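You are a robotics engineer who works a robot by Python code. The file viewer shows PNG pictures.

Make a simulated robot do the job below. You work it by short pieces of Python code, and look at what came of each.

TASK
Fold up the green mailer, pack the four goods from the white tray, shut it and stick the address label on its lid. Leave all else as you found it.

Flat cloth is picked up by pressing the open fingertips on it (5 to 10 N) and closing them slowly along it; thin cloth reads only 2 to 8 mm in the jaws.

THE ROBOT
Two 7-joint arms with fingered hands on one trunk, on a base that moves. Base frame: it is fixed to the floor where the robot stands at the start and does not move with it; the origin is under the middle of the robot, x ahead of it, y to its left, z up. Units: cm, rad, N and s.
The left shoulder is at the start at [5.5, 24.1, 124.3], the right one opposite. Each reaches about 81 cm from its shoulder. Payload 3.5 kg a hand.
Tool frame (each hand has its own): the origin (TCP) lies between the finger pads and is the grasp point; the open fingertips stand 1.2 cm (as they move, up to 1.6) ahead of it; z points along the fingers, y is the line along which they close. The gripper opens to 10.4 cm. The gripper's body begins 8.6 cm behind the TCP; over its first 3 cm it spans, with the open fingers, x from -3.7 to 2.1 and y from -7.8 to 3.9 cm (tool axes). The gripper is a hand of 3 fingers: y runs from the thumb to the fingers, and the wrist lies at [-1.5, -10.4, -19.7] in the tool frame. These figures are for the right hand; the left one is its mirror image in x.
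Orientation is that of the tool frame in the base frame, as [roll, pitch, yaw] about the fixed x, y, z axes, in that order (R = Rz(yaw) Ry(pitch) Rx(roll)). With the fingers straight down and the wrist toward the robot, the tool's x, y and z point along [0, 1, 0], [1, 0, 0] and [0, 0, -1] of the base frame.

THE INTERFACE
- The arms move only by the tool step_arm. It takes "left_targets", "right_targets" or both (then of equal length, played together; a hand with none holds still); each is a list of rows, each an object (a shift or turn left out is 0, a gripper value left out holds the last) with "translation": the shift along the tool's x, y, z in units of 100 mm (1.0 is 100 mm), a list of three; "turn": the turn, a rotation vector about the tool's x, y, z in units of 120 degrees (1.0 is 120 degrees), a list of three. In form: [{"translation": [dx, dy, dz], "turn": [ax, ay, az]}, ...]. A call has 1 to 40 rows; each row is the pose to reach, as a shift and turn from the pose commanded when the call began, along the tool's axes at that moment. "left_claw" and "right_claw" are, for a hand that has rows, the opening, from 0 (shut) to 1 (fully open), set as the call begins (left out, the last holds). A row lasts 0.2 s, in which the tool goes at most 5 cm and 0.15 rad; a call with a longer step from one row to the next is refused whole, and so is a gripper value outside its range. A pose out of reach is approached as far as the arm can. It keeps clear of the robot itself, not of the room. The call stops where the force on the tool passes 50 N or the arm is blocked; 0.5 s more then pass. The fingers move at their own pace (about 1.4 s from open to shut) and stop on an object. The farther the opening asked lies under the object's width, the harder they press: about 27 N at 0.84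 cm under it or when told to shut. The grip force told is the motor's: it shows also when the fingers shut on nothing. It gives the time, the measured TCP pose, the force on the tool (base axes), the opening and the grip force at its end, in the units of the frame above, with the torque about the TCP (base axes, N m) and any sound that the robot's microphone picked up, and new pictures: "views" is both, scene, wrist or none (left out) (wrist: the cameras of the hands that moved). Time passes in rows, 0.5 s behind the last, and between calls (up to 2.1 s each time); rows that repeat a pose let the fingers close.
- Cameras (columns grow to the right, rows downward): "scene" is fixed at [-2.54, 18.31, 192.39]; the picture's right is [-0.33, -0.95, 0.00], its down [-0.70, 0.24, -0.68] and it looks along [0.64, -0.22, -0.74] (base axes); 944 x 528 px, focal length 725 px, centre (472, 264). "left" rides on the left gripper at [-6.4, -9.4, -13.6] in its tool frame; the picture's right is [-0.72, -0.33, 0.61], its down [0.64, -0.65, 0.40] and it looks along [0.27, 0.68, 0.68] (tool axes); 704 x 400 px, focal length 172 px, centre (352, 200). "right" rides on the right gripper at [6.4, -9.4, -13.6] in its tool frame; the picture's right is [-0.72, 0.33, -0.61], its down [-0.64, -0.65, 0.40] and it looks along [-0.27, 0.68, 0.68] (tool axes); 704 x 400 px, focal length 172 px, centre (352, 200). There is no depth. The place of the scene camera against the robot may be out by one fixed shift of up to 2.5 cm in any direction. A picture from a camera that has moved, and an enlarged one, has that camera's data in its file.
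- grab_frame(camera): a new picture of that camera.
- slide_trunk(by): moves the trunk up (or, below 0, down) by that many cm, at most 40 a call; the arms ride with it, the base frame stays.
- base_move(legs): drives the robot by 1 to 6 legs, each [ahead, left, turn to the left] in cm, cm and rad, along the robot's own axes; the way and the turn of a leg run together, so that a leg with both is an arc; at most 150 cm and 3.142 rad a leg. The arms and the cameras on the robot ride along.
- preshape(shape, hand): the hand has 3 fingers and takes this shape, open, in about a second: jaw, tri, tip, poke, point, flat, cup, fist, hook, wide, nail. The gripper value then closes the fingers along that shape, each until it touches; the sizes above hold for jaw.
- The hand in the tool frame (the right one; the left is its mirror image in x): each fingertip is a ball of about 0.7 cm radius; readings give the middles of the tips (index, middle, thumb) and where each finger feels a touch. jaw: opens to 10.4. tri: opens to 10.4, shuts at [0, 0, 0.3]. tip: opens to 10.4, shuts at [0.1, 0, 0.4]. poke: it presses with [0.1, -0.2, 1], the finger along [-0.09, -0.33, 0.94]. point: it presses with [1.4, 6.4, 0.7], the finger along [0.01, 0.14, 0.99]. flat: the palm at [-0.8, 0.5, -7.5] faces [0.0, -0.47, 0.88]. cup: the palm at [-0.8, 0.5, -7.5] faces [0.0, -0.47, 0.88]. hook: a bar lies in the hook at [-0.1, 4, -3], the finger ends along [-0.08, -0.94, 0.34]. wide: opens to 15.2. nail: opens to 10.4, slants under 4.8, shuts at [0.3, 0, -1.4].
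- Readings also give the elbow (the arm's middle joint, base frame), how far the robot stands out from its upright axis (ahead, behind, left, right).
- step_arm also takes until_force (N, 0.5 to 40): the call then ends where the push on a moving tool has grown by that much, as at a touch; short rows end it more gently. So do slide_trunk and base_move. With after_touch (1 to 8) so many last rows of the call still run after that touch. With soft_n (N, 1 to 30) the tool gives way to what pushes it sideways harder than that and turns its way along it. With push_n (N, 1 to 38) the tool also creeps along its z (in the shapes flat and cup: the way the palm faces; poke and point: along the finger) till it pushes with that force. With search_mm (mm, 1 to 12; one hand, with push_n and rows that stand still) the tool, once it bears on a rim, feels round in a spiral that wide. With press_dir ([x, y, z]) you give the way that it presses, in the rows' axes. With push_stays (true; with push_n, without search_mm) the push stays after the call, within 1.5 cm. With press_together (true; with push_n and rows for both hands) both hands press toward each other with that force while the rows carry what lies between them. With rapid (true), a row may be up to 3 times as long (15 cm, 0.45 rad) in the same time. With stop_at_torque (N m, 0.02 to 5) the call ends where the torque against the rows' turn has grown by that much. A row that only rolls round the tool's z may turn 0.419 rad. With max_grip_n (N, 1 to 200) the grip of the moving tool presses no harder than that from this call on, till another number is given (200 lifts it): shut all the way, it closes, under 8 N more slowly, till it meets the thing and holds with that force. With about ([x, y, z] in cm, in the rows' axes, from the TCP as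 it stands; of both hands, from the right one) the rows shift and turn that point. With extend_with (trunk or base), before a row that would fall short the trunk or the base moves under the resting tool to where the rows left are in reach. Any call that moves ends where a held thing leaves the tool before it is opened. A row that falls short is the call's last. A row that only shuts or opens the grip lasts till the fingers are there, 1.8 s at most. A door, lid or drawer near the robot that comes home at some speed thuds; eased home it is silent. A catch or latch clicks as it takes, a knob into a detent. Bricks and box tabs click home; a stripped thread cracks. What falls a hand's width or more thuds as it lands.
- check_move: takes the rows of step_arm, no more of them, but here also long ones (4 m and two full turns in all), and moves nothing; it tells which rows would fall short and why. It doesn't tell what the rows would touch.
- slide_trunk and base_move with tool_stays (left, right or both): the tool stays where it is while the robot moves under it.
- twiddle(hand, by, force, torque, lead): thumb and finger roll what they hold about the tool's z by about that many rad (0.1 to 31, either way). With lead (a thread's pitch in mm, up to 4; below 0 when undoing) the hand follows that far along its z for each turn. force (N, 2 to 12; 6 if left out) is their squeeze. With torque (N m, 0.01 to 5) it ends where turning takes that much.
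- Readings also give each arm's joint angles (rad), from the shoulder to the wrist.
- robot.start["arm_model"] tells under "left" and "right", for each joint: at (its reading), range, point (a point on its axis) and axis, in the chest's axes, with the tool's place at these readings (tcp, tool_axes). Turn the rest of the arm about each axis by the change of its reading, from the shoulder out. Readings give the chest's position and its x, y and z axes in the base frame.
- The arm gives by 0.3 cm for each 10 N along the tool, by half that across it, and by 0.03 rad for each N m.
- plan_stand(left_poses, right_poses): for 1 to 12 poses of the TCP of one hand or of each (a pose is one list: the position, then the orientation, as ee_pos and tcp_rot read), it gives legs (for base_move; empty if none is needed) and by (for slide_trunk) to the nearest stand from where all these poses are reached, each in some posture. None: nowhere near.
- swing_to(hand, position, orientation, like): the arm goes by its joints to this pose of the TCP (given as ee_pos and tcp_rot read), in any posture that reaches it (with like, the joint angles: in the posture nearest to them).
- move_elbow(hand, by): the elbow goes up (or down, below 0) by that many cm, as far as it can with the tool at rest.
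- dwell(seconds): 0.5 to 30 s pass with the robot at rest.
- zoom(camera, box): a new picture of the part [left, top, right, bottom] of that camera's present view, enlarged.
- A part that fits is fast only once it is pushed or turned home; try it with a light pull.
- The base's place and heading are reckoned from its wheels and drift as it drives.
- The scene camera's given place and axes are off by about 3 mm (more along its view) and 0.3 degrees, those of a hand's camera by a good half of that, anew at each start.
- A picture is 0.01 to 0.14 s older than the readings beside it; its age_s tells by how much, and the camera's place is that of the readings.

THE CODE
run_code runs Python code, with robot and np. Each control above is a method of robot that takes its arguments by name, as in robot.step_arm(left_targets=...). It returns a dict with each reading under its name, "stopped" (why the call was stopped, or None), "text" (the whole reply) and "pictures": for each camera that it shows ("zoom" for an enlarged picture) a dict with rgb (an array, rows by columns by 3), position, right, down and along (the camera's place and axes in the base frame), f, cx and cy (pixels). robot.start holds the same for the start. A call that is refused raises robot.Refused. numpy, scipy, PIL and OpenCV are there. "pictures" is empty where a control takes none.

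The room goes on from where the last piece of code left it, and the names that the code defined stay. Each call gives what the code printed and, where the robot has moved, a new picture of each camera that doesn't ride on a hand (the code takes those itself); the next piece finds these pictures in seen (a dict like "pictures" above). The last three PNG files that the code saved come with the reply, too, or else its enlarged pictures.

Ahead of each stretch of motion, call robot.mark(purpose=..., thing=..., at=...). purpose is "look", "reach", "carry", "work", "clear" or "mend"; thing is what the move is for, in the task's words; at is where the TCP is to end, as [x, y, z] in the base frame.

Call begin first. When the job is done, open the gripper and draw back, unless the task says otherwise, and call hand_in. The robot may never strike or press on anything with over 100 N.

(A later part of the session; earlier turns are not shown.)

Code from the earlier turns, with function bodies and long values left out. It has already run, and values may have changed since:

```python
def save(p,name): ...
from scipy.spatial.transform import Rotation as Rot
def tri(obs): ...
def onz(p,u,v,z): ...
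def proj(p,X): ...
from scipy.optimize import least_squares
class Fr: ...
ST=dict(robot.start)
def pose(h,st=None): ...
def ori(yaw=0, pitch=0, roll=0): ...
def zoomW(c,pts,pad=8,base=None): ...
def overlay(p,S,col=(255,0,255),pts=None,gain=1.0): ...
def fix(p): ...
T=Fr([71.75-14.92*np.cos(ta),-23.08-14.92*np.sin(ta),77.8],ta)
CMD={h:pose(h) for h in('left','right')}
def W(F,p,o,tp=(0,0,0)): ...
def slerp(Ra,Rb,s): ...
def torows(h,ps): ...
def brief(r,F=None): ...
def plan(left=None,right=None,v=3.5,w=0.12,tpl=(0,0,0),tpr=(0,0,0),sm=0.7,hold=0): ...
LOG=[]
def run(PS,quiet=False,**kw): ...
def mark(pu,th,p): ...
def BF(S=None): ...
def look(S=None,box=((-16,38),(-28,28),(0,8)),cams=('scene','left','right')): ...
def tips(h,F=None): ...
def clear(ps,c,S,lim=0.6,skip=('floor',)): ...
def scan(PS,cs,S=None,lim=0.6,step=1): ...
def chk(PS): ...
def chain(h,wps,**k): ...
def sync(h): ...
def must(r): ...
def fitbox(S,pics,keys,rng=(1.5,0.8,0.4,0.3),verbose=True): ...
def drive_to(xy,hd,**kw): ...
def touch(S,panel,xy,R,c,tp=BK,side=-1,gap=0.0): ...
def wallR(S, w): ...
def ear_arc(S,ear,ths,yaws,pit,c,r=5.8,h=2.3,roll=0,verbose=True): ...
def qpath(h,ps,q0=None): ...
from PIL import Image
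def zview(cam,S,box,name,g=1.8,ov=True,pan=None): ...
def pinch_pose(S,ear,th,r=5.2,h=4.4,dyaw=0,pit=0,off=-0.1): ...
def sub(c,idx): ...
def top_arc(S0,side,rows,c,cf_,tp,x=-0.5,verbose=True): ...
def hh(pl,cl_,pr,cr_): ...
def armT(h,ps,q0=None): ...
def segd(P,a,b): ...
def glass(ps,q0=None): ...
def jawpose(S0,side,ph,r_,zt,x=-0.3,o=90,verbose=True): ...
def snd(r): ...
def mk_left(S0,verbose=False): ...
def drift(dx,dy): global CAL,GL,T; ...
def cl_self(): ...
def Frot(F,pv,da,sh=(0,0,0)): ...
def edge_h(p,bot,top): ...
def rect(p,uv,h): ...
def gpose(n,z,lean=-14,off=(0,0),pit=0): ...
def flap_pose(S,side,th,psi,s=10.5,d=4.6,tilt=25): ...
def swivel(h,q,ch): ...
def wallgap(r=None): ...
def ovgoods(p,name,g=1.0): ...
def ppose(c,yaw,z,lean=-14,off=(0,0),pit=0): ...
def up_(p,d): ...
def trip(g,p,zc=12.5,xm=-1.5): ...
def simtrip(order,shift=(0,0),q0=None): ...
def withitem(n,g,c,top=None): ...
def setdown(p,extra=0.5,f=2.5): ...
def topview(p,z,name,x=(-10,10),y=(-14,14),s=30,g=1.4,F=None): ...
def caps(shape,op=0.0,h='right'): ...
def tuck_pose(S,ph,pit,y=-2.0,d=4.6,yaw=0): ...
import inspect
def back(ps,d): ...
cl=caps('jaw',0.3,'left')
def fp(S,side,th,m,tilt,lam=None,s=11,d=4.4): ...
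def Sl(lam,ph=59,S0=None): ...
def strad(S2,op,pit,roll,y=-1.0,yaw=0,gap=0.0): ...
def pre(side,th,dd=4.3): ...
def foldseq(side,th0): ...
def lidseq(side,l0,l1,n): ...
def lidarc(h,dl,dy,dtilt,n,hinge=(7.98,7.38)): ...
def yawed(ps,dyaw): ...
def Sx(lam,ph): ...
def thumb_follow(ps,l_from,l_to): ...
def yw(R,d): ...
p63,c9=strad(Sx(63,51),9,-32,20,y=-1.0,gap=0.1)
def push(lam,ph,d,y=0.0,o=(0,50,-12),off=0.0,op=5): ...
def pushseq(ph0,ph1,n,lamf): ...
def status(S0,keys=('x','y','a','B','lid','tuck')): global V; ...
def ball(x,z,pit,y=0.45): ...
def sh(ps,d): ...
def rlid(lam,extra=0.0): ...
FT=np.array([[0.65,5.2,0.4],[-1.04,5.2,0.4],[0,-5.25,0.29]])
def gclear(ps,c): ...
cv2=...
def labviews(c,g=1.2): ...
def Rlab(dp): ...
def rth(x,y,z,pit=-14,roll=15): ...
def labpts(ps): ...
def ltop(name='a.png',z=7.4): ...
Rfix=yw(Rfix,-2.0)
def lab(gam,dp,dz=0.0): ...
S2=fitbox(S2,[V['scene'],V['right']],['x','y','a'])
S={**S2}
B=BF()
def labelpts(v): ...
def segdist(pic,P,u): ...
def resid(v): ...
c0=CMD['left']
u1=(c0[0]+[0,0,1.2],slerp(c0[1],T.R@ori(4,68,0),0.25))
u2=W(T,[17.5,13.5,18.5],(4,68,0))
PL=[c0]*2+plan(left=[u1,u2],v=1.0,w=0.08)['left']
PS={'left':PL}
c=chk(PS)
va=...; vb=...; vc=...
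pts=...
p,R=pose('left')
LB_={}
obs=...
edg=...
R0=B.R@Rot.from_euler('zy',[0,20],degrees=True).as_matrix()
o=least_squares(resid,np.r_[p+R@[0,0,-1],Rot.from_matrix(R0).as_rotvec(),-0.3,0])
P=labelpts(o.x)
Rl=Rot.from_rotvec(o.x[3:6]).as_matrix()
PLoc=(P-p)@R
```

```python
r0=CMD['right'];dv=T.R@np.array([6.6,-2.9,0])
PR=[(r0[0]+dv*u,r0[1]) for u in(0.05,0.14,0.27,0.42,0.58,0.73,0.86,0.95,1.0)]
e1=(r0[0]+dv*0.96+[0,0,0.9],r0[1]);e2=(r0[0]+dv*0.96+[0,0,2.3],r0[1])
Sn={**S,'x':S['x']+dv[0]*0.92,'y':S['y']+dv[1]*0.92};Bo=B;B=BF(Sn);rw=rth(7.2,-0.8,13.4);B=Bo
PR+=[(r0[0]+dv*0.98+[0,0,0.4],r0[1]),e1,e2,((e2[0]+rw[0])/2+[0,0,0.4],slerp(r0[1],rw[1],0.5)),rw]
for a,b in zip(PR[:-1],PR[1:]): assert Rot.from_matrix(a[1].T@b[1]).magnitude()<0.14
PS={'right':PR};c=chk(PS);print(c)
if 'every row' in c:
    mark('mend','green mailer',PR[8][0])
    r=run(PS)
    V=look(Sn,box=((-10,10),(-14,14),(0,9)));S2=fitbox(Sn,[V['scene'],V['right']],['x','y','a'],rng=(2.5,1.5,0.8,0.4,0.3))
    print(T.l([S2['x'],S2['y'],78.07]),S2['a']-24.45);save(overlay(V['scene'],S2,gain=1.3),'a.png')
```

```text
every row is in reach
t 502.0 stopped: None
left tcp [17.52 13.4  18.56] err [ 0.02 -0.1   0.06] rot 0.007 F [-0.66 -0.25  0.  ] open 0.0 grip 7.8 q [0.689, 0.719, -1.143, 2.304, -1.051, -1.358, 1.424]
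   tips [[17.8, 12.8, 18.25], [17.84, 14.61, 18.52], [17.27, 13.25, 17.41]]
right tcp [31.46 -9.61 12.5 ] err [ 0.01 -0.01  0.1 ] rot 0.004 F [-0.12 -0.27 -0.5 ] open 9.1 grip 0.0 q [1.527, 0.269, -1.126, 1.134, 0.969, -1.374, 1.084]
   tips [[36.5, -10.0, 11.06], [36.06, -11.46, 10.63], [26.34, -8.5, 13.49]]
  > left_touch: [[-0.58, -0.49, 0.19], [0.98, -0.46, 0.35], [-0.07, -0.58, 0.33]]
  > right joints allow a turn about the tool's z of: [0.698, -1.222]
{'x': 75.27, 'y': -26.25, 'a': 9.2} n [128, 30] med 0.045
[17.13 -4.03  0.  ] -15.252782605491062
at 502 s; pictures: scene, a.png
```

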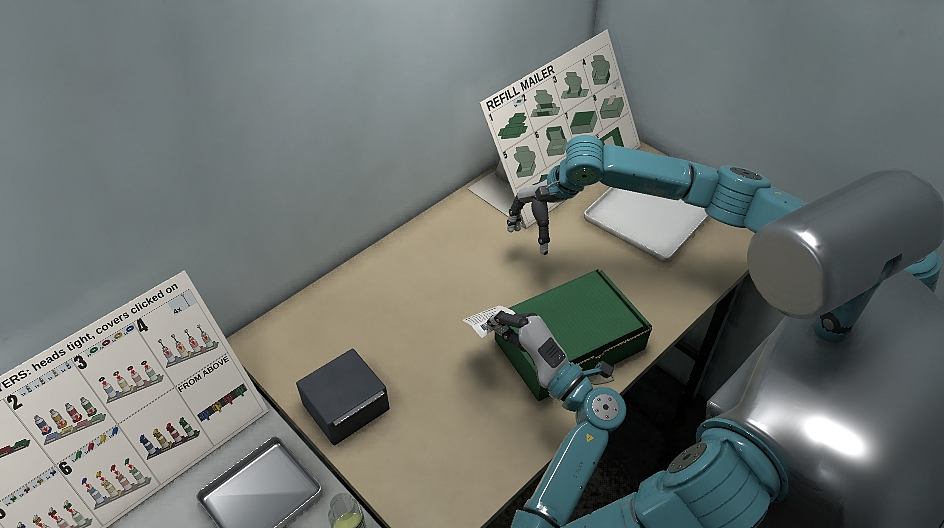

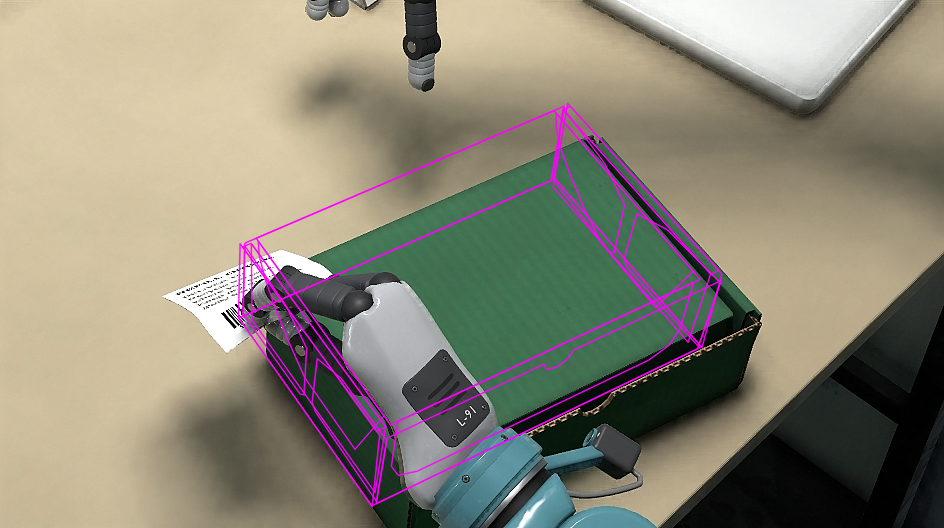

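```python
V=look(S,box=((-10,10),(-14,14),(0,9)));S2=fitbox(S,[V['scene'],V['right']],['x','y','a','B','lid','F'])
print(T.l([S2['x'],S2['y'],78.07]),S2['a']-24.45)
B=BF(S2);v=ltop('a.png');zview('right',S2,((-9,9),(-12,12),(2,9)),'c.png',1.5,False);zview('left',S2,((-9,9),(-12,4),(2,9)),'b.png',2.0,False)
print(LOG[-1]['text'].split('\n')[-8:])
```

```text
{'x': 71.73, 'y': -26.83, 'a': 8.98, 'B': 84.38, 'lid': 91.5, 'F': 85.76} n [250, 168] med 0.039
[13.66 -3.09  0.  ] -15.470347250090716
['right_joint angles: [1.527, 0.269, -1.126, 1.134, 0.969, -1.374, 1.084]', 'right_elbow: [73.48, -57.58, 106.18]', "right joints allow a turn about the tool's z of: [0.698, -1.222]", 'trunk travel left (down, up): [-21.7, 53.7]', 'robot x, y, heading: [26.26, -46.11, 0.417]', 'stands out: [74.7, 24.0, 49.0, 37.3]', 'chest position: [33.09, -43.04, 112.47]', 'chest axes: [[0.8964, 0.394, -0.2028], [-0.4024, 0.9155, 0.0001], [0.1858, 0.0815, 0.9792]]']
at 502 s; pictures: a.png, c.png, b.png
```

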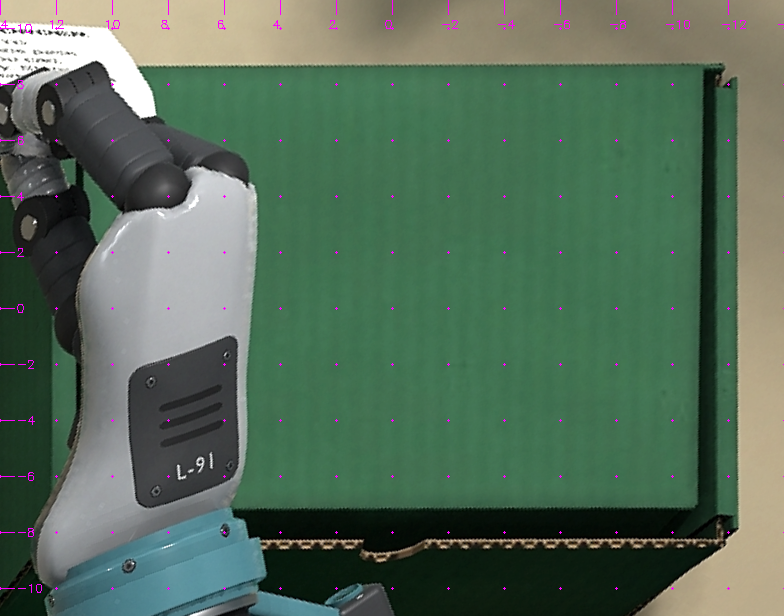

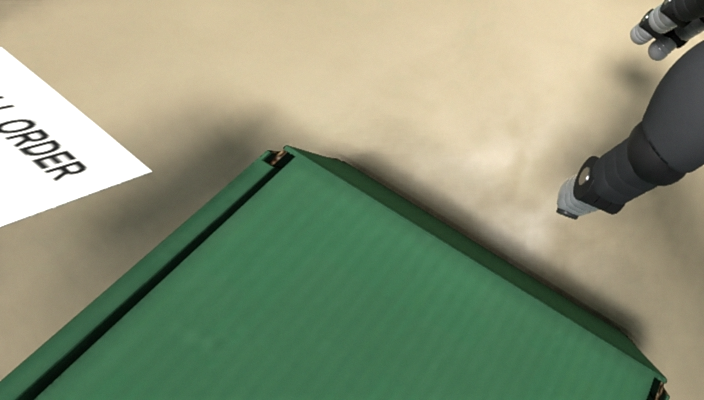

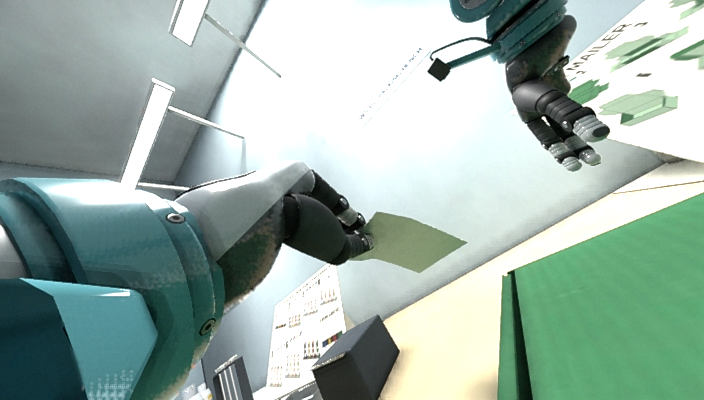

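```python
S={**S2,'B':85.0,'lid':96.5,'F':86.5,'tuck':86};BS=dict(S);B=BF()
HM=PLoc[1].mean(0);FM=PLoc[3].mean(0);e=(PLoc[:,0]-PLoc[:,1]).mean(0);e/=np.linalg.norm(e)
def setfix():
    global Rfix
    p,R=pose('left');eB=B.R.T@R@e;Rfix=B.R@Rot.from_rotvec(np.cross(eB,[0,1,0])).as_matrix()@B.R.T@R
setfix()
XF=6.5;YL=0.0
def lab(gam,dp,dz=0.0):
    Rn=Rlab(dp);h=B.w([XF-(7.6-0.1*gam/40)*np.cos(np.radians(gam)),YL,7.3+7.5*np.sin(np.radians(gam))+dz]);return (h-Rn@HM,Rn)
for dp in(4,7,10): q=lab(0,dp);print(dp,B.l(q[0]).round(2),(B.R.T@q[1])[:,2].round(2),clear(q,cl,S,1))
q=lab(0,8);seq=[lab(40,0,1.5),lab(20,4),q,sh(q,[-2,0,0.6]),sh(q,[-4,0,0.6]),sh(q,[-5,0,1.5])]
print(robot.check_move(left_targets=torows('left',chain('left',seq,v=1.5)['left']))['text'].split('\n')[0])
for bk in(5,8):
    s2=[(a[0]+T.R@[bk,0,0],a[1]) for a in seq];print(bk,robot.check_move(left_targets=torows('left',chain('left',s2,v=1.5)['left']))['text'].split('\n')[0])
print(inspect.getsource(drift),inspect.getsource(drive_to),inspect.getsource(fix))
```

```text
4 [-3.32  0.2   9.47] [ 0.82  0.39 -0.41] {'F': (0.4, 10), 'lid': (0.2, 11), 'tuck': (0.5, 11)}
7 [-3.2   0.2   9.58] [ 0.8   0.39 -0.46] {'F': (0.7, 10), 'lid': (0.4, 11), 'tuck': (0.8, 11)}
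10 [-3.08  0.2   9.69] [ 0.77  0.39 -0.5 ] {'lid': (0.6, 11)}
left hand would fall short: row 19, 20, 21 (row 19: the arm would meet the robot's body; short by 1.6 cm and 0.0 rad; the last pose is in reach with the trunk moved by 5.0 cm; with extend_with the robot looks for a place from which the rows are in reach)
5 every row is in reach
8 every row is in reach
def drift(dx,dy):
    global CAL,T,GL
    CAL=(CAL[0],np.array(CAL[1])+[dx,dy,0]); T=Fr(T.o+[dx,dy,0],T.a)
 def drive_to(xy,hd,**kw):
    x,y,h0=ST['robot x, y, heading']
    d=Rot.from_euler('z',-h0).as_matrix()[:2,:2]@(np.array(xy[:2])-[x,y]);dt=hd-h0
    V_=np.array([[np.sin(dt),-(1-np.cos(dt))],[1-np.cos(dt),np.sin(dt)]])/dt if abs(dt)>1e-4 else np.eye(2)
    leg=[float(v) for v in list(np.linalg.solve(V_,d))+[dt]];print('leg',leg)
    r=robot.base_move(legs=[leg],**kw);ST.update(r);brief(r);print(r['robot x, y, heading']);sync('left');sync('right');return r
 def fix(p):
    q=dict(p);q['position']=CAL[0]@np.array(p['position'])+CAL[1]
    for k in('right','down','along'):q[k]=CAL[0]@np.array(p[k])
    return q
at 502 s; pictures: scene
```

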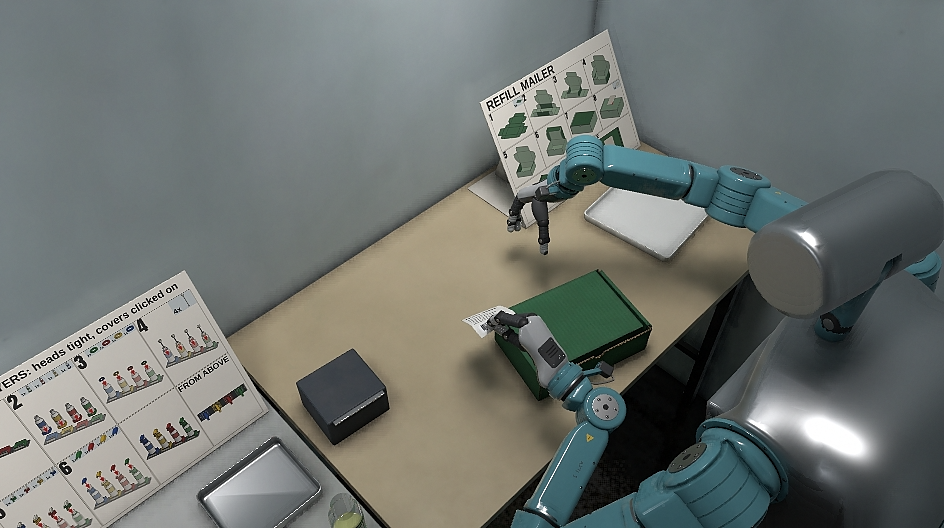

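```python
mark('mend','address label',pose('left')[0]-T.R@[7,0,0])
r=robot.base_move(legs=[[-7,0,0]]);ST.update(r);sync('left');sync('right');brief(r);print(r['robot x, y, heading'])
V=look(S,box=((-10,10),(-14,14),(0,9)))
Sa=fitbox(S,[V['scene']],['x','y','a']);Sb=fitbox(S,[V['right']],['x','y','a']);Sc=fitbox(S,[V['left']],['x','y','a'])
pr,Rr_=pose('right');bx=np.array([pr+d for d in([8,8,4],[-8,-8,-4],[8,-8,0],[-8,8,0])]);va=zoomW('scene',bx);im=np.ascontiguousarray(va['rgb'])
for t_ in np.array(ST['right_fingertips'])@Rr_.T+pr: u=proj(va,t_);cv2.circle(im,(int(u[0]),int(u[1])),int(0.7*va['f']/np.linalg.norm(t_-va['position'])),(255,0,255),1)
save(im,'a.png');save(np.vstack([overlay(V['left'],S,gain=1.5),overlay(V['right'],S,gain=1.3)]),'b.png')
```

```text
t 503.5 stopped: None
left tcp [10.52 13.68 18.55] err [0. 0. 0.] rot 0.003 F [0.44 0.24 1.  ] open 0.0 grip 7.8 q [0.691, 0.719, -1.143, 2.306, -1.051, -1.358, 1.424]
   tips [[10.8, 13.09, 18.24], [10.83, 14.89, 18.52], [10.27, 13.53, 17.4]]
right tcp [24.53 -9.55 12.38] err [0. 0. 0.] rot 0.002 F [-0.2   0.53  0.  ] open 9.1 grip 0.1 q [1.527, 0.271, -1.127, 1.136, 0.969, -1.374, 1.082]
   tips [[29.57, -9.94, 10.94], [29.13, -11.41, 10.52], [19.41, -8.45, 13.37]]
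  > left_touch: [[-0.61, -0.62, 0.18], [0.95, -0.41, 0.31], [-0.08, -0.61, 0.28]]
[20.01, -48.87, 0.411]
{'x': 71.79, 'y': -26.97, 'a': 9.08} n [272] med 0.052
{'x': 71.65, 'y': -26.24, 'a': 8.62} n [149] med 0.009
{'x': 72.72, 'y': -26.61, 'a': 8.61} n [124] med 0.021
at 503 s; pictures: scene, a.png, b.png
```

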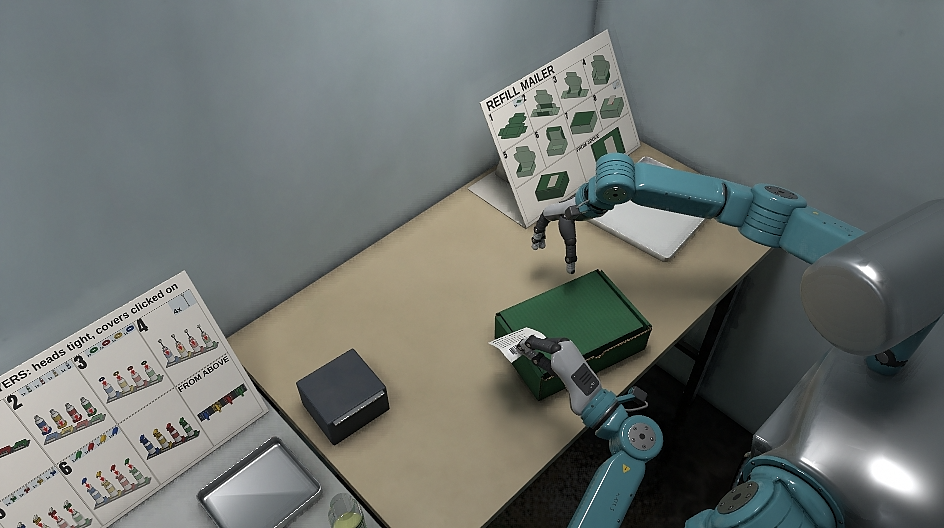

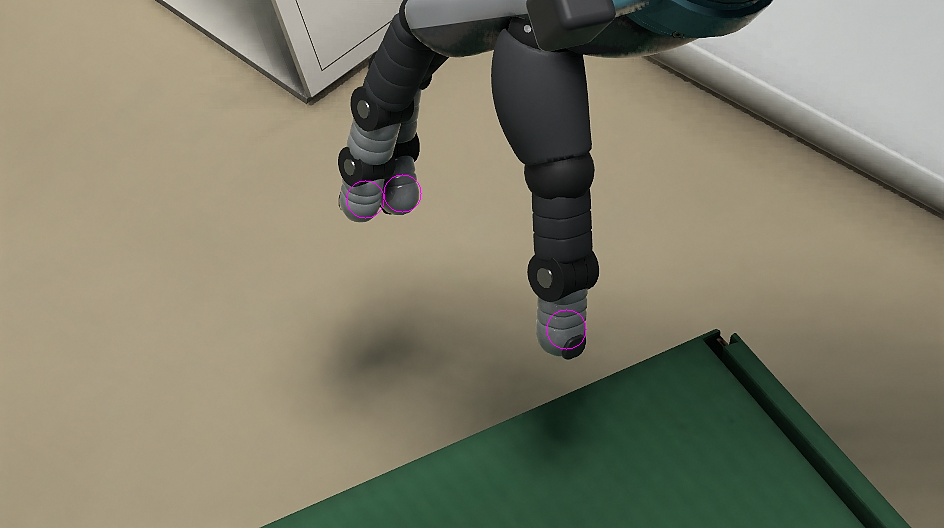

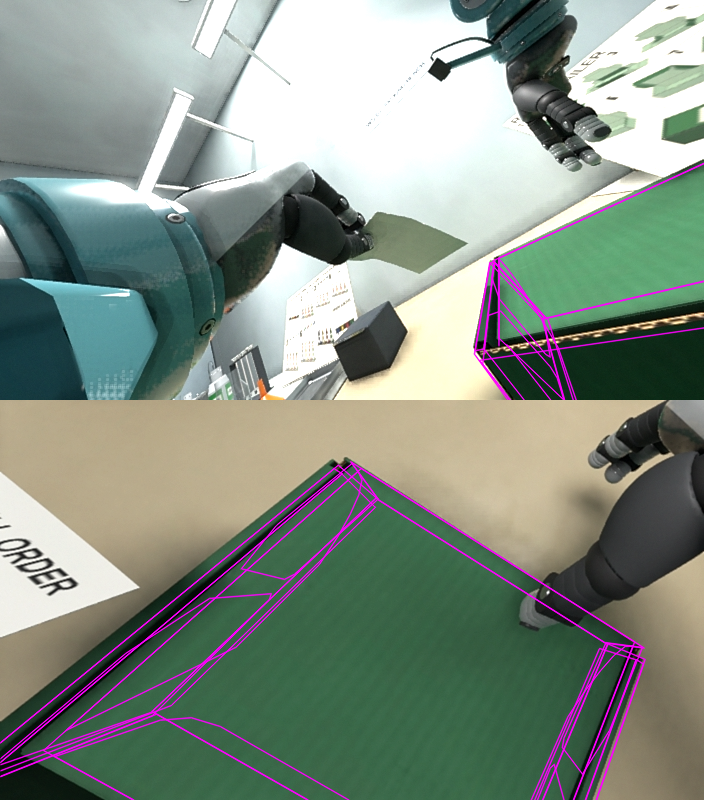

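```python
drift(0,0.3);S={**S,'x':71.77,'y':-26.6,'a':8.9};BS=dict(S);B=BF();setfix()
FG=np.array([-0.2,5.2,0.4])
def rfg(x,y,z,yaw=75,pit=-25,roll=0):
    Rn=B.R@ori(yaw,pit,roll);return (B.w([x,y,z])-Rn@FG,Rn)
q=lab(0,8);c18=caps('jaw',1.8,'left');qo=(q[0]+q[1][:,1]*0.65,q[1])
for yaw in(60,75,90):
    pin=rfg(2.0,0,8.0,yaw);w=rfg(7.5,-0.5,13.5,yaw)
    print(yaw,B.l(FT@pin[1].T+pin[0]).round(1).tolist(),hh(q,cl,pin,c9),hh(qo,c18,pin,c9),hh(lab(40,0,1.5),cl,w,c9),clear(pin,c9,S,1.5))
    ps=chain('right',[w,rfg(2.5,0,10,yaw),pin,rfg(-3.5,0,8,yaw)]);print('  ',chk(ps),[a[1].round(0).tolist() for a in armT('right',ps['right'])][::3]);qpath('right',[w,pin])
```

```text
60 [[1.3, 0.4, 8.0], [2.7, -0.4, 8.0], [-2.9, -8.1, 12.5]] 2.4 1.9 5.8 {'lid': (-0.1, 9)}
   every row is in reach [[-4.0, -32.0, 28.0], [-4.0, -32.0, 30.0], [-4.0, -30.0, 32.0], [-3.0, -29.0, 34.0], [-4.0, -32.0, 32.0]]
   [ 1.79  0.17 -1.43  1.    1.5  -1.5   0.04] 0.0 0.0 0.51 wristT [ 18. -11.  38.]
   [ 1.72  0.26 -1.52  1.33  1.45 -1.39  0.28] 0.0 0.0 0.61 wristT [12. -9. 33.]
75 [[1.2, 0.2, 8.0], [2.8, -0.2, 8.0], [-0.6, -9.1, 12.5]] 2.2 1.6 6.0 {'lid': (-0.1, 9)}
   every row is in reach [[-4.0, -32.0, 28.0], [-4.0, -32.0, 30.0], [-4.0, -30.0, 32.0], [-3.0, -29.0, 33.0], [-3.0, -29.0, 34.0], [-4.0, -32.0, 32.0]]
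   [ 1.79  0.14 -1.4   0.89  1.53 -1.51 -0.3 ] 0.0 0.0 0.49 wristT [ 19. -11.  38.]
   [ 1.7   0.25 -1.49  1.26  1.5  -1.4  -0.05] 0.0 0.0 0.61 wristT [14. -9. 33.]
90 [[1.2, -0.0, 8.0], [2.8, -0.0, 8.0], [1.8, -9.4, 12.5]] 1.9 1.2 5.7 {'lid': (-0.1, 9)}
   every row is in reach [[-4.0, -32.0, 28.0], [-4.0, -32.0, 30.0], [-4.0, -30.0, 32.0], [-3.0, -28.0, 33.0], [-3.0, -26.0, 34.0], [-4.0, -29.0, 33.0], [-4.0, -32.0, 32.0]]
   [ 1.79  0.07 -1.37  0.74  1.55 -1.55 -0.65] 0.0 0.0 0.46 wristT [ 21. -11.  38.]
   [ 1.7   0.22 -1.47  1.16  1.54 -1.42 -0.38] 0.0 0.0 0.58 wristT [15. -9. 33.]
at 503 s; pictures: scene
```

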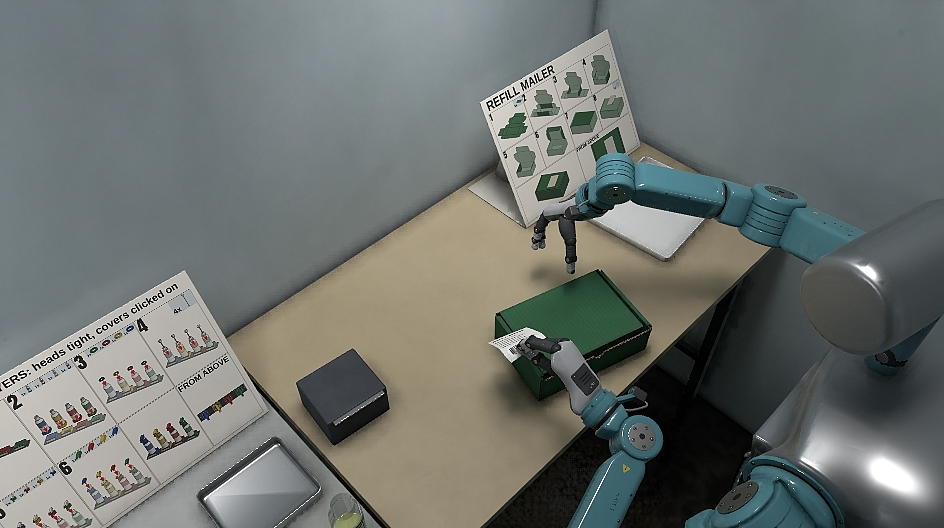

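```python
YW=70;hov=lab(40,0,1.4);rw=rfg(8.2,-0.5,13.2,YW)
PR=plan(right=[rw],v=2.0,w=0.125,tpr=FG)['right']
PL=plan(left=[(B.w([-3.6,8,17.3]),slerp(CMD['left'][1],hov[1],0.6)),hov],v=1.6,w=0.06)['left']
n=max(len(PR),len(PL));PR=PR+[PR[-1]]*(n-len(PR));PL=[CMD['left']]*(n-len(PL))+PL
PS={'left':PL,'right':PR};d=[round(float((np.linalg.norm(labpts(a)[:,None]-(c9[0]@b[1].T+b[0])[None],axis=2)-c9[1]).min()),1) for a,b in zip(PL,PR)];print(d,[hh(a,cl,b,c9) for a,b in zip(PL,PR)]);scan(PS,{'right':c9},S,1.5);c=chk(PS);print(c)
if 'every row' in c and min(d)>1.8:
    mark('mend','address label',lab(0,8)[0])
    r=must(run(PS))
    bx=B.w([[x,y,zz] for x in(-7,9) for y in(-8,8) for zz in(7,14)])
    va,vb,vc=[zoomW(c_,bx) for c_ in('scene','left','right')]
    p,R=pose('left');Pw=PLoc.reshape(-1,3)@R.T+p
    for v,nm in((va,'a.png'),(vb,'b.png'),(vc,'c.png')):
        im=np.ascontiguousarray(np.clip(v['rgb']*1.2,0,255).astype('uint8'))
        for k in Pw: u=proj(v,k);cv2.circle(im,(int(u[0]),int(u[1])),4,(255,0,255),1)
        Image.fromarray(im).save(nm)
    print(B.l(Pw).round(2).tolist())
```

```text
[14.4, 13.6, 12.9, 12.3, 10.6, 8.5, 6.7, 5.2, 4.2, 3.7, 3.4, 3.3] [19.1, 17.5, 16.0, 14.6, 13.5, 12.5, 11.7, 11.2, 9.8, 8.3, 7.0, 6.7]
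every row is in reach
t 506.9 stopped: None
left tcp [12.14 -2.44 15.55] err [-0.04  0.1   0.03] rot 0.011 F [ 0.11 -0.49 -0.3 ] open 0.0 grip 8.0 q [0.761, 0.129, -1.283, 1.803, -1.25, -1.459, 1.304]
   tips [[12.47, -3.0, 15.21], [12.38, -1.21, 15.58], [11.92, -2.55, 14.39]]
right tcp [18.61 -9.5  15.87] err [-0.03 -0.07  0.11] rot 0.004 F [0.48 0.33 0.7 ] open 9.1 grip 0.0 q [1.684, 0.101, -1.159, 0.885, 1.285, -1.614, -0.232]
   tips [[20.79, -5.46, 13.3], [22.06, -6.41, 13.3], [15.78, -13.53, 17.89]]
  > left_touch: [[-0.61, -0.59, 0.15], [0.99, -0.44, 0.3], [-0.08, -0.62, 0.29]]
  > left joints allow a turn about the tool's z of: [4.538, -0.873]
  > right joints allow a turn about the tool's z of: [1.745, -0.349]
[[-2.84, 3.85, 14.83], [-2.9, -3.67, 14.89], [0.72, 3.82, 13.53], [0.67, -3.7, 13.58], [3.92, 3.78, 11.48], [3.87, -3.74, 11.54], [6.55, 3.74, 8.73], [6.49, -3.78, 8.79]]
at 507 s; pictures: scene, a.png, b.png, c.png
```

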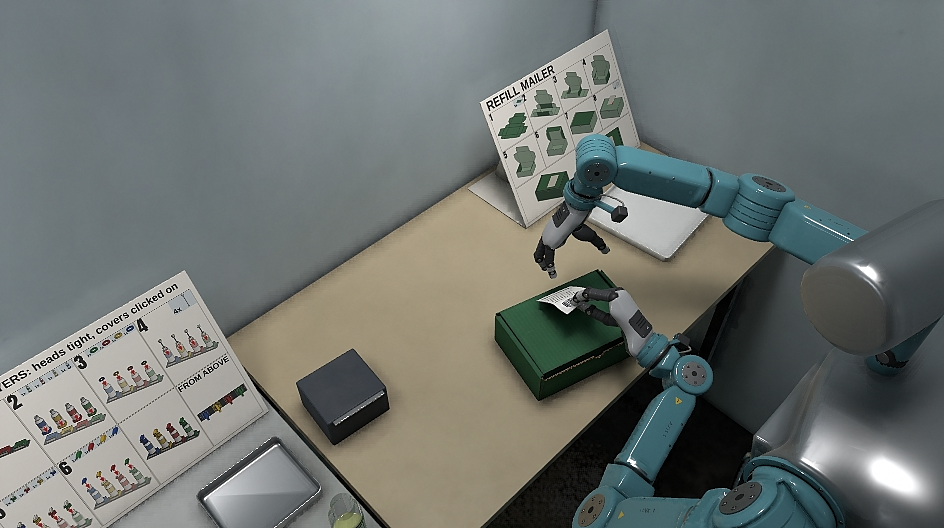

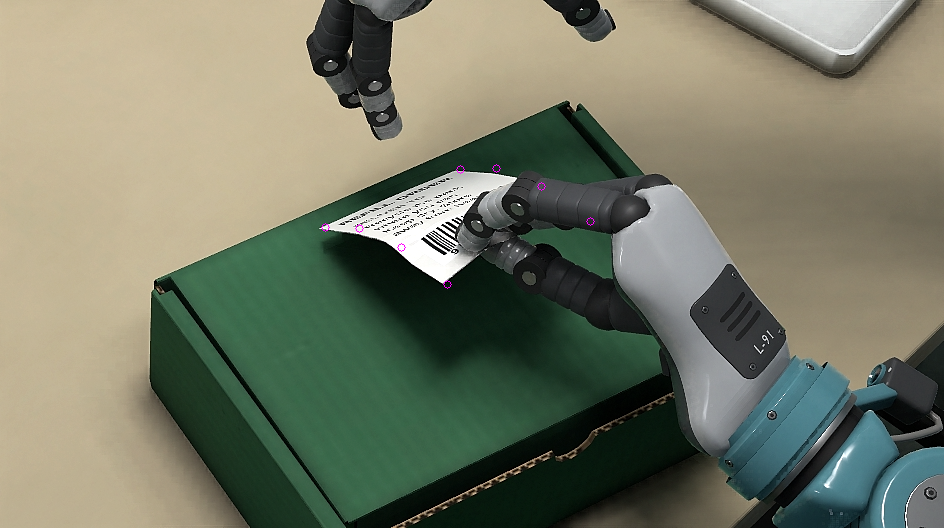

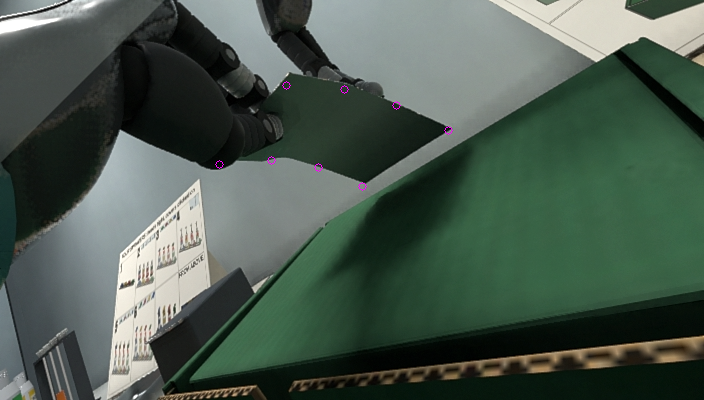

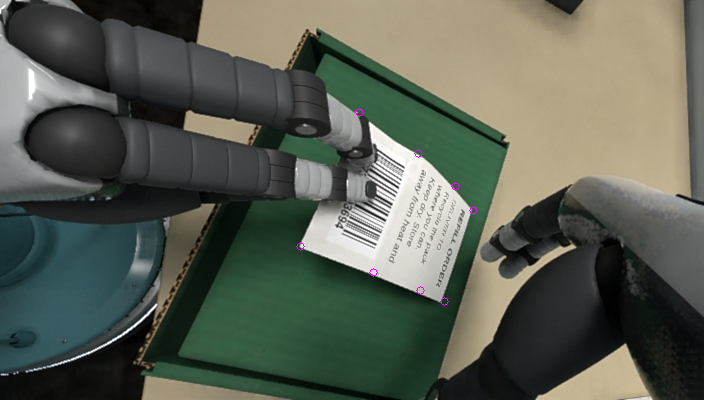

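```python
print([B.l(onz(va,*u,78.07+z)).round(2).tolist() for u,z in(((170,280),7.5),((560,107),7.5),((345,524),7.15))])
PL=[lab(40,0,0.8),lab(40,0.3,0.15),lab(34,1.5),lab(28,2.7),lab(22,3.9),lab(16,5),lab(10.5,6.1),lab(5.5,7.1),lab(2,7.7),lab(0,8)]
r0=CMD['right'];rp=rfg(2.8,0,10.0,YW);PR=[r0]*3+[(r0[0]+(rp[0]-r0[0])*u,rp[1]) for u in(0.05,0.18,0.35,0.55,0.75,0.92,1)]
print([round(float((np.linalg.norm((c9[0]@b[1].T+b[0])[None]-np.array([a[0]+a[1]@HM+(B.w([6.5,0,7.4])-a[0]-a[1]@HM)*u for u in np.linspace(0,1,9)])[:,None],axis=2)-c9[1]).min()),1) for a,b in zip(PL,PR)],[hh(a,cl,b,c9) for a,b in zip(PL,PR)])
PS={'left':PL,'right':PR};c=chk(PS);print(c)
if 'every row' in c:
    r=run(PS,until_force=5)
    v=ltop();bx=B.w([[x,y,zz] for x in(-7,8) for y in(-6,6) for zz in(7,11)]);vb,vc=[zoomW(c_,bx) for c_ in('left','right')]
    save(np.clip(vb['rgb']*1.7,0,255).astype('uint8'),'b.png');save(vc['rgb'],'c.png')
```

```text
[[8.14, 11.23, 7.5], [8.41, -11.13, 7.5], [-7.12, 11.19, 7.15]]
[4.1, 4.3, 4.6, 4.5, 4.1, 3.5, 2.9, 2.4, 2.0, 1.9] [6.8, 6.8, 7.1, 7.2, 6.7, 6.0, 5.1, 4.1, 3.2, 2.7]
every row is in reach
t 511.0 stopped: None
left tcp [10.47 -2.16  9.77] err [-0.21 -0.04  0.16] rot 0.006 F [-0.64  0.29  0.  ] open 0.0 grip 8.3 q [0.684, 0.148, -1.306, 1.787, -1.197, -1.468, 1.292]
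   tips [[10.74, -2.7, 9.37], [10.71, -0.93, 9.82], [10.09, -2.22, 8.65]]
right tcp [13.46 -7.31 12.72] err [-0.11  0.19  0.16] rot 0.004 F [-0.36  0.17  0.  ] open 9.1 grip 0.0 q [1.585, 0.201, -1.206, 1.239, 1.278, -1.602, 0.009]
   tips [[15.64, -3.27, 10.15], [16.92, -4.22, 10.15], [10.64, -11.35, 14.74]]
  > left_touch: [[-0.56, -0.58, 0.19], [1.12, -0.36, 0.26], [-0.07, -0.67, 0.3]]
  > left joints allow a turn about the tool's z of: [4.538, -0.873]
  > right joints allow a turn about the tool's z of: [1.92, -0.698]
at 511 s; pictures: scene, a.png, b.png, c.png
```

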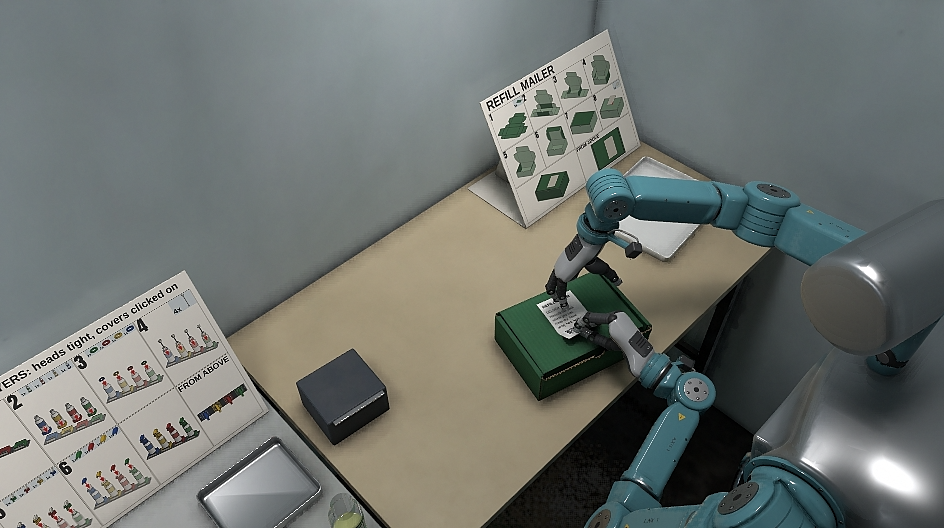

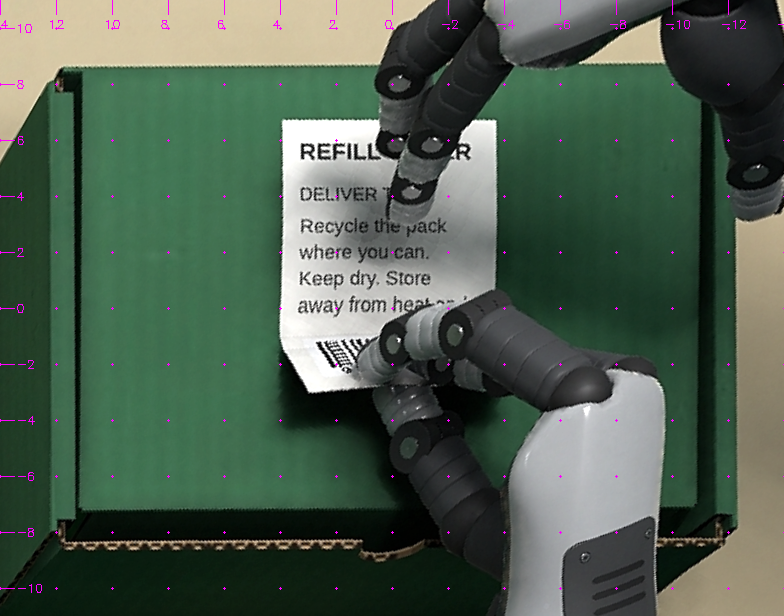

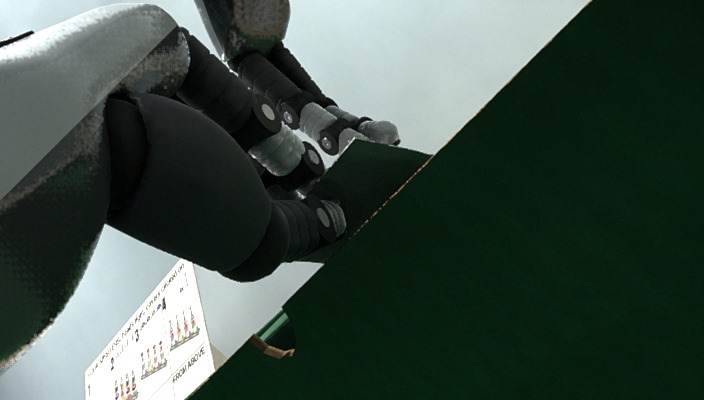

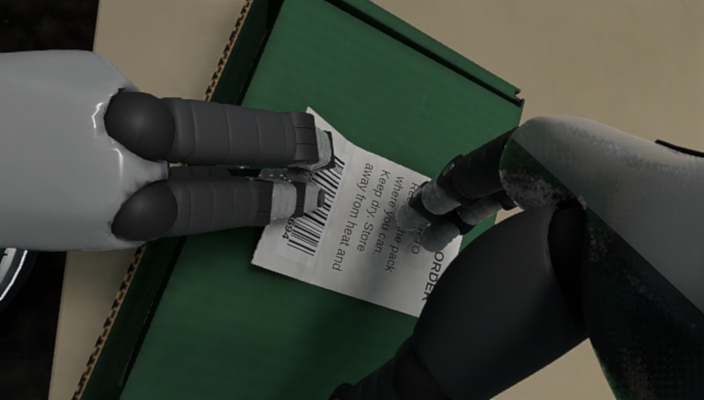

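```python
mark('work','address label',rfg(2.3,0,8,YW)[0])
r=run({'right':[rfg(2.55,0,9.2,YW),rfg(2.35,0,8.5,YW),rfg(2.3,0,8.1,YW),rfg(2.3,0,7.75,YW),rfg(2.3,0,7.45,YW)]+[rfg(2.3,0,7.2,YW)]*3});print(snd(r),tips('right').round(2),r['right_fingertips'])
v=ltop()
```

```text
t 513.0 stopped: None
left tcp [10.44 -2.16  9.77] err [-0.24 -0.04  0.16] rot 0.006 F [ 2.72  0.19 -1.2 ] open 0.0 grip 8.0 q [0.684, 0.15, -1.306, 1.784, -1.197, -1.466, 1.295]
   tips [[10.72, -2.7, 9.37], [10.68, -0.93, 9.82], [10.07, -2.22, 8.65]]
right tcp [13.08 -7.12 10.72] err [-0.01  0.25  0.96] rot 0.030 F [-2.06 -3.57 19.  ] open 9.02 grip 0.1 q [1.534, 0.227, -1.21, 1.292, 1.244, -1.552, 0.026]
   tips [[15.15, -3.18, 8.3], [16.57, -4.2, 8.39], [10.21, -11.2, 12.59]]
  > left_mean force: [1.32, 1.22, -0.83]
  > left_touch: [[-0.59, -0.58, 0.17], [1.1, -0.49, 0.35], [-0.07, -0.66, 0.37]]
  > right_mean force: [0.38, -1.98, 17.84]
  > right_touch: [[0.92, 5.59, 1.1], [-0.73, 5.06, 1.27], -]
  > right joints allow a turn about the tool's z of: [2.094, -0.873]
[] [[ 1.42  0.38  8.3 ]
 [ 3.06 -0.22  8.39]
 [-1.19 -8.66 12.59]] [[0.63, 5.0, 0.48], [-1.12, 4.97, 0.4], [-0.06, -5.32, 0.26]]
at 513 s; pictures: scene, a.png
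```

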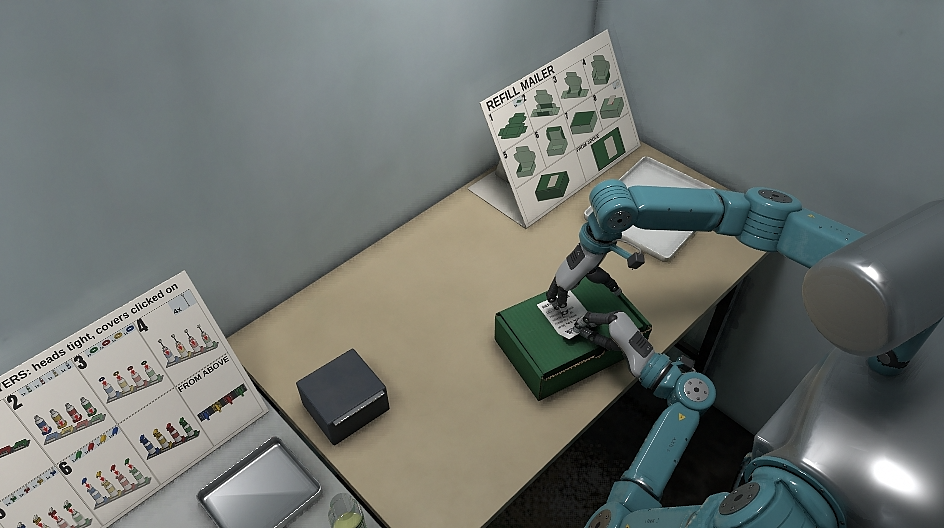

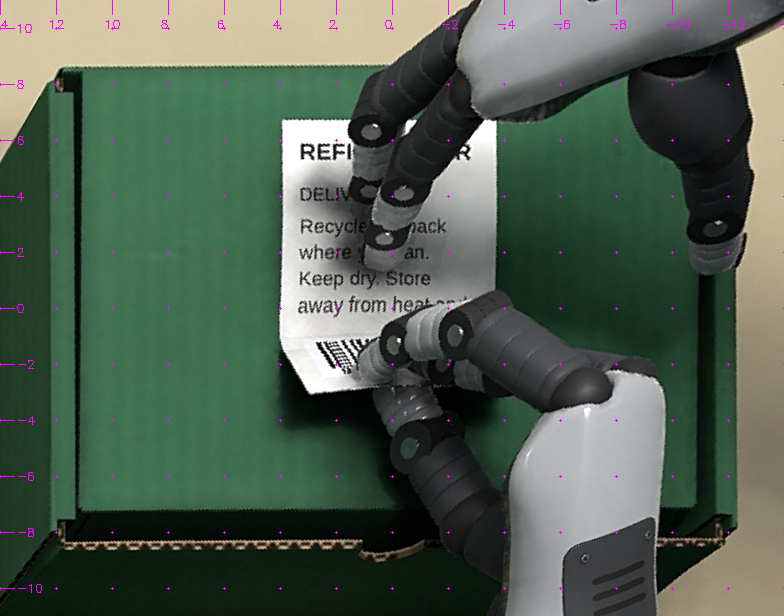

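```python
a0=CMD['left'];yt=a0[1][:,1];ao=(a0[0]+yt*0.6,a0[1])
PL=[(a0[0]+yt*0.35,a0[1]),ao]+[sh(ao,[-x,0,-0.1*x]) for x in(0.3,0.7,1.1,1.5,1.5,1.5)]
scan({'left':PL},{'left':c18},S,0.3);PS={'left':PL};c=chk(PS);print(c)
def lstat():
    print('L force B',(B.R.T@np.array(ST['left_wrist_force'])).round(1),'R force B',(B.R.T@np.array(ST['right_wrist_force'])).round(1),tips('left').round(2).tolist(),tips('right').round(2).tolist())
    v=ltop();bx=B.w([[x,y,zz] for x in(-8,7) for y in(-6,6) for zz in(7,11)]);vb,vc=[zoomW(c_,bx) for c_ in('left','right')]
    save(np.clip(vb['rgb']*1.7,0,255).astype('uint8'),'b.png');save(np.clip(vc['rgb']*1.3,0,255).astype('uint8'),'c.png')
if 'every row' in c:
    mark('clear','address label',sh(ao,[-4,0,0])[0])
    r=run(PS,left_claw=1.8/10.4,until_force=10);print(snd(r));lstat()
```

```text
left 0 {'lid': (0.3, 11)}
every row is in reach
t 514.9 stopped: stopped in row 7 (left hand): the force on the tool changed by as much as was asked; the commanded pose now lies on the row's line, as far along as the tool got
left tcp [10.22 -1.9  10.19] err [-0.04 -0.03  0.04] rot 0.000 F [-0.97 -1.65  2.  ] open 2.44 grip 0.1 q [0.689, 0.161, -1.311, 1.808, -1.196, -1.48, 1.285]
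   tips [[11.36, -2.53, 11.37], [11.18, -0.89, 11.53], [9.37, -1.61, 7.97]]
right tcp [13.03 -7.11 10.89] err [-0.06  0.25  1.13] rot 0.040 F [-1.75 -0.96  5.8 ] open 9.37 grip 0.0 q [1.532, 0.234, -1.204, 1.306, 1.244, -1.55, 0.03]
   tips [[15.49, -2.76, 8.25], [16.85, -3.68, 8.38], [10.16, -11.22, 12.71]]
  > left_touch: [-, -, [-0.07, -2.71, 0.37]]
  > right_touch: [-, [-0.69, 5.83, 1.14], -]
  > left joints allow a turn about the tool's z of: [4.538, -0.873]
  > stopped in row 7 (left hand): the force on the tool changed by as much as was asked; the commanded pose now lies on the row's line, as far along as the tool got
[]
L force B [-0.5 -1.8  2. ] R force B [-1.4 -1.4  5.8] [[-2.4, -0.0, 11.37], [-3.01, 1.52, 11.53], [-4.56, 0.34, 7.97]] [[1.63, 0.88, 8.25], [3.19, 0.36, 8.38], [-1.23, -8.7, 12.71]]
at 515 s; pictures: scene, a.png, b.png, c.png
```

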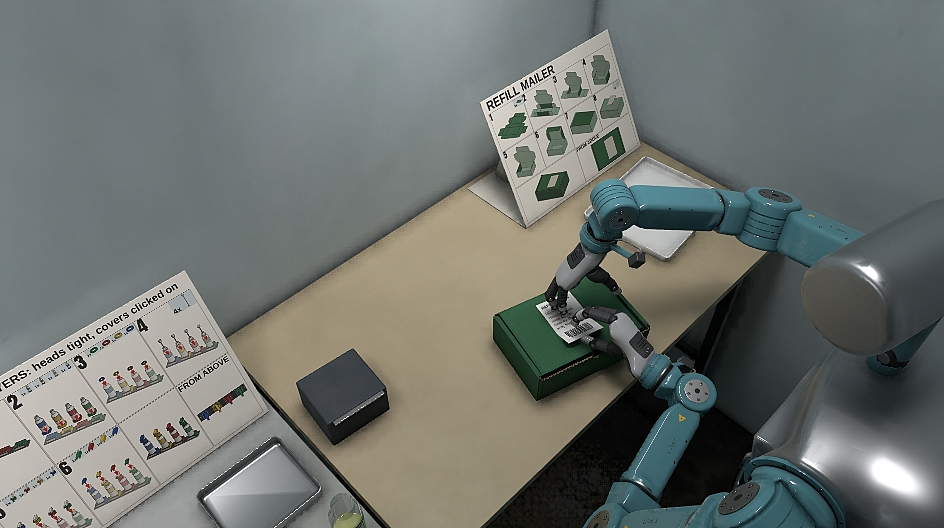

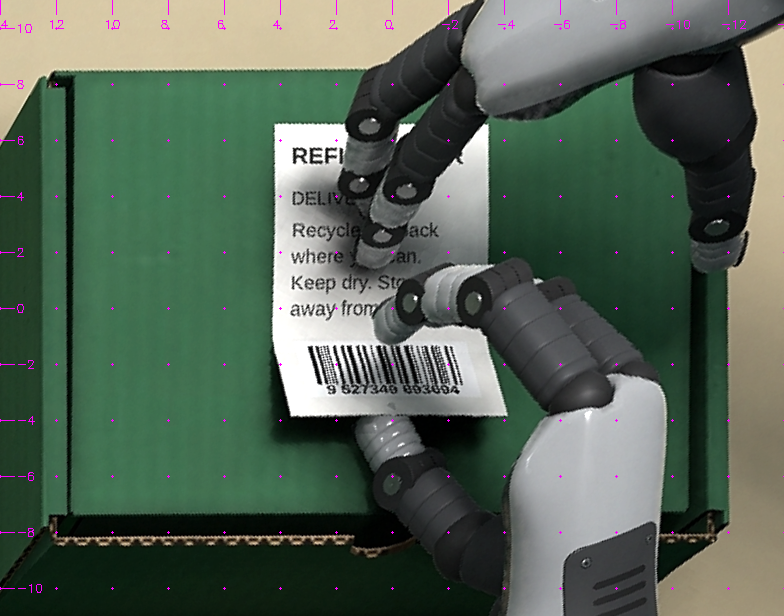

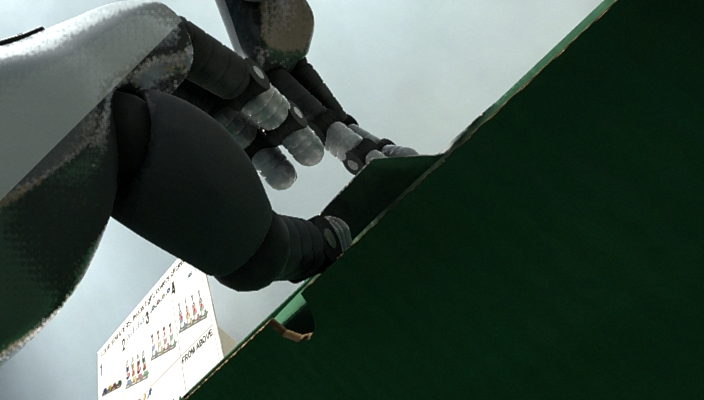

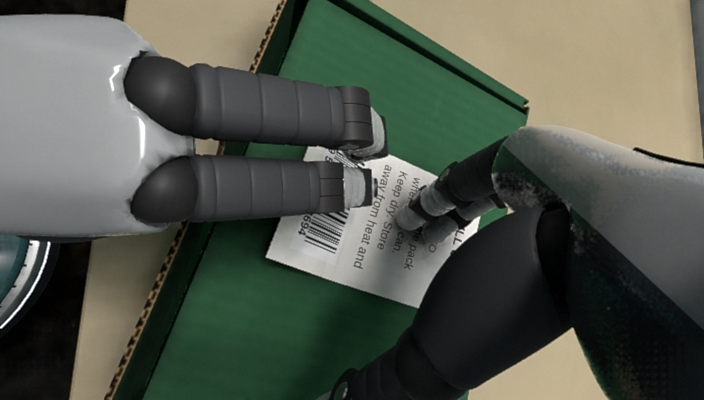

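```python
print(LOG[-1]['text'])
bx=B.w([[x,y,zz] for x in(-7,-1) for y in(-3,4) for zz in(7,10)]);va=zoomW('scene',bx);vb=zoomW('left',bx)
save(np.clip(va['rgb']*1.5,0,255).astype('uint8'),'a.png');save(np.clip(vb['rgb']*3.0,0,255).astype('uint8'),'b.png')
```

```text
t: 514.9
left_ee_pos: [68.1, -26.87, 88.26]
left_tcp_rot: [2.058, -0.106, 2.124]
left_wrist_force: [-0.2, -1.9, 2.0]
left_ft_torque: [-0.06, 0.01, 0.01]
left_opening: 2.44
left_grasp_force: 0.1
left_shape: jaw
left_fingertips: [[-0.64, 1.6, 0.34], [1.01, 1.6, 0.37], [0.15, -2.37, 0.34]]
left_touch: [-, -, [-0.07, -2.71, 0.37]]
left_joint angles: [0.689, 0.161, -1.311, 1.808, -1.196, -1.48, 1.285]
left_elbow: [31.69, -15.14, 85.58]
right_ee_pos: [72.81, -30.46, 88.96]
right_tcp_rot: [-2.745, 0.002, 2.947]
right_wrist_force: [-1.2, -1.6, 5.8]
right_ft_torque: [0.24, -0.04, 0.02]
right_opening: 9.37
right_grasp_force: 0.0
right_shape: jaw
right_fingertips: [[0.54, 5.61, 0.51], [-1.1, 5.6, 0.38], [-0.06, -5.32, 0.26]]
right_touch: [-, [-0.69, 5.83, 1.14], -]
right_joint angles: [1.532, 0.234, -1.204, 1.306, 1.244, -1.55, 0.03]
right_elbow: [66.7, -59.31, 105.54]
left joints allow a turn about the tool's z of: [4.538, -0.873]
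trunk travel left (down, up): [-21.8, 53.6]
robot x, y, heading: [19.97, -48.88, 0.411]
stands out: [62.2, 24.0, 32.0, 35.8]
chest position: [26.87, -45.8, 112.38]
chest axes: [[0.8965, 0.3944, -0.2019], [-0.4026, 0.9154, 0.0002], [0.1849, 0.0811, 0.9794]]
stopped in row 7 (left hand): the force on the tool changed by as much as was asked; the commanded pose now lies on the row's line, as far along as the tool got
at 515 s; pictures: a.png, b.png
```

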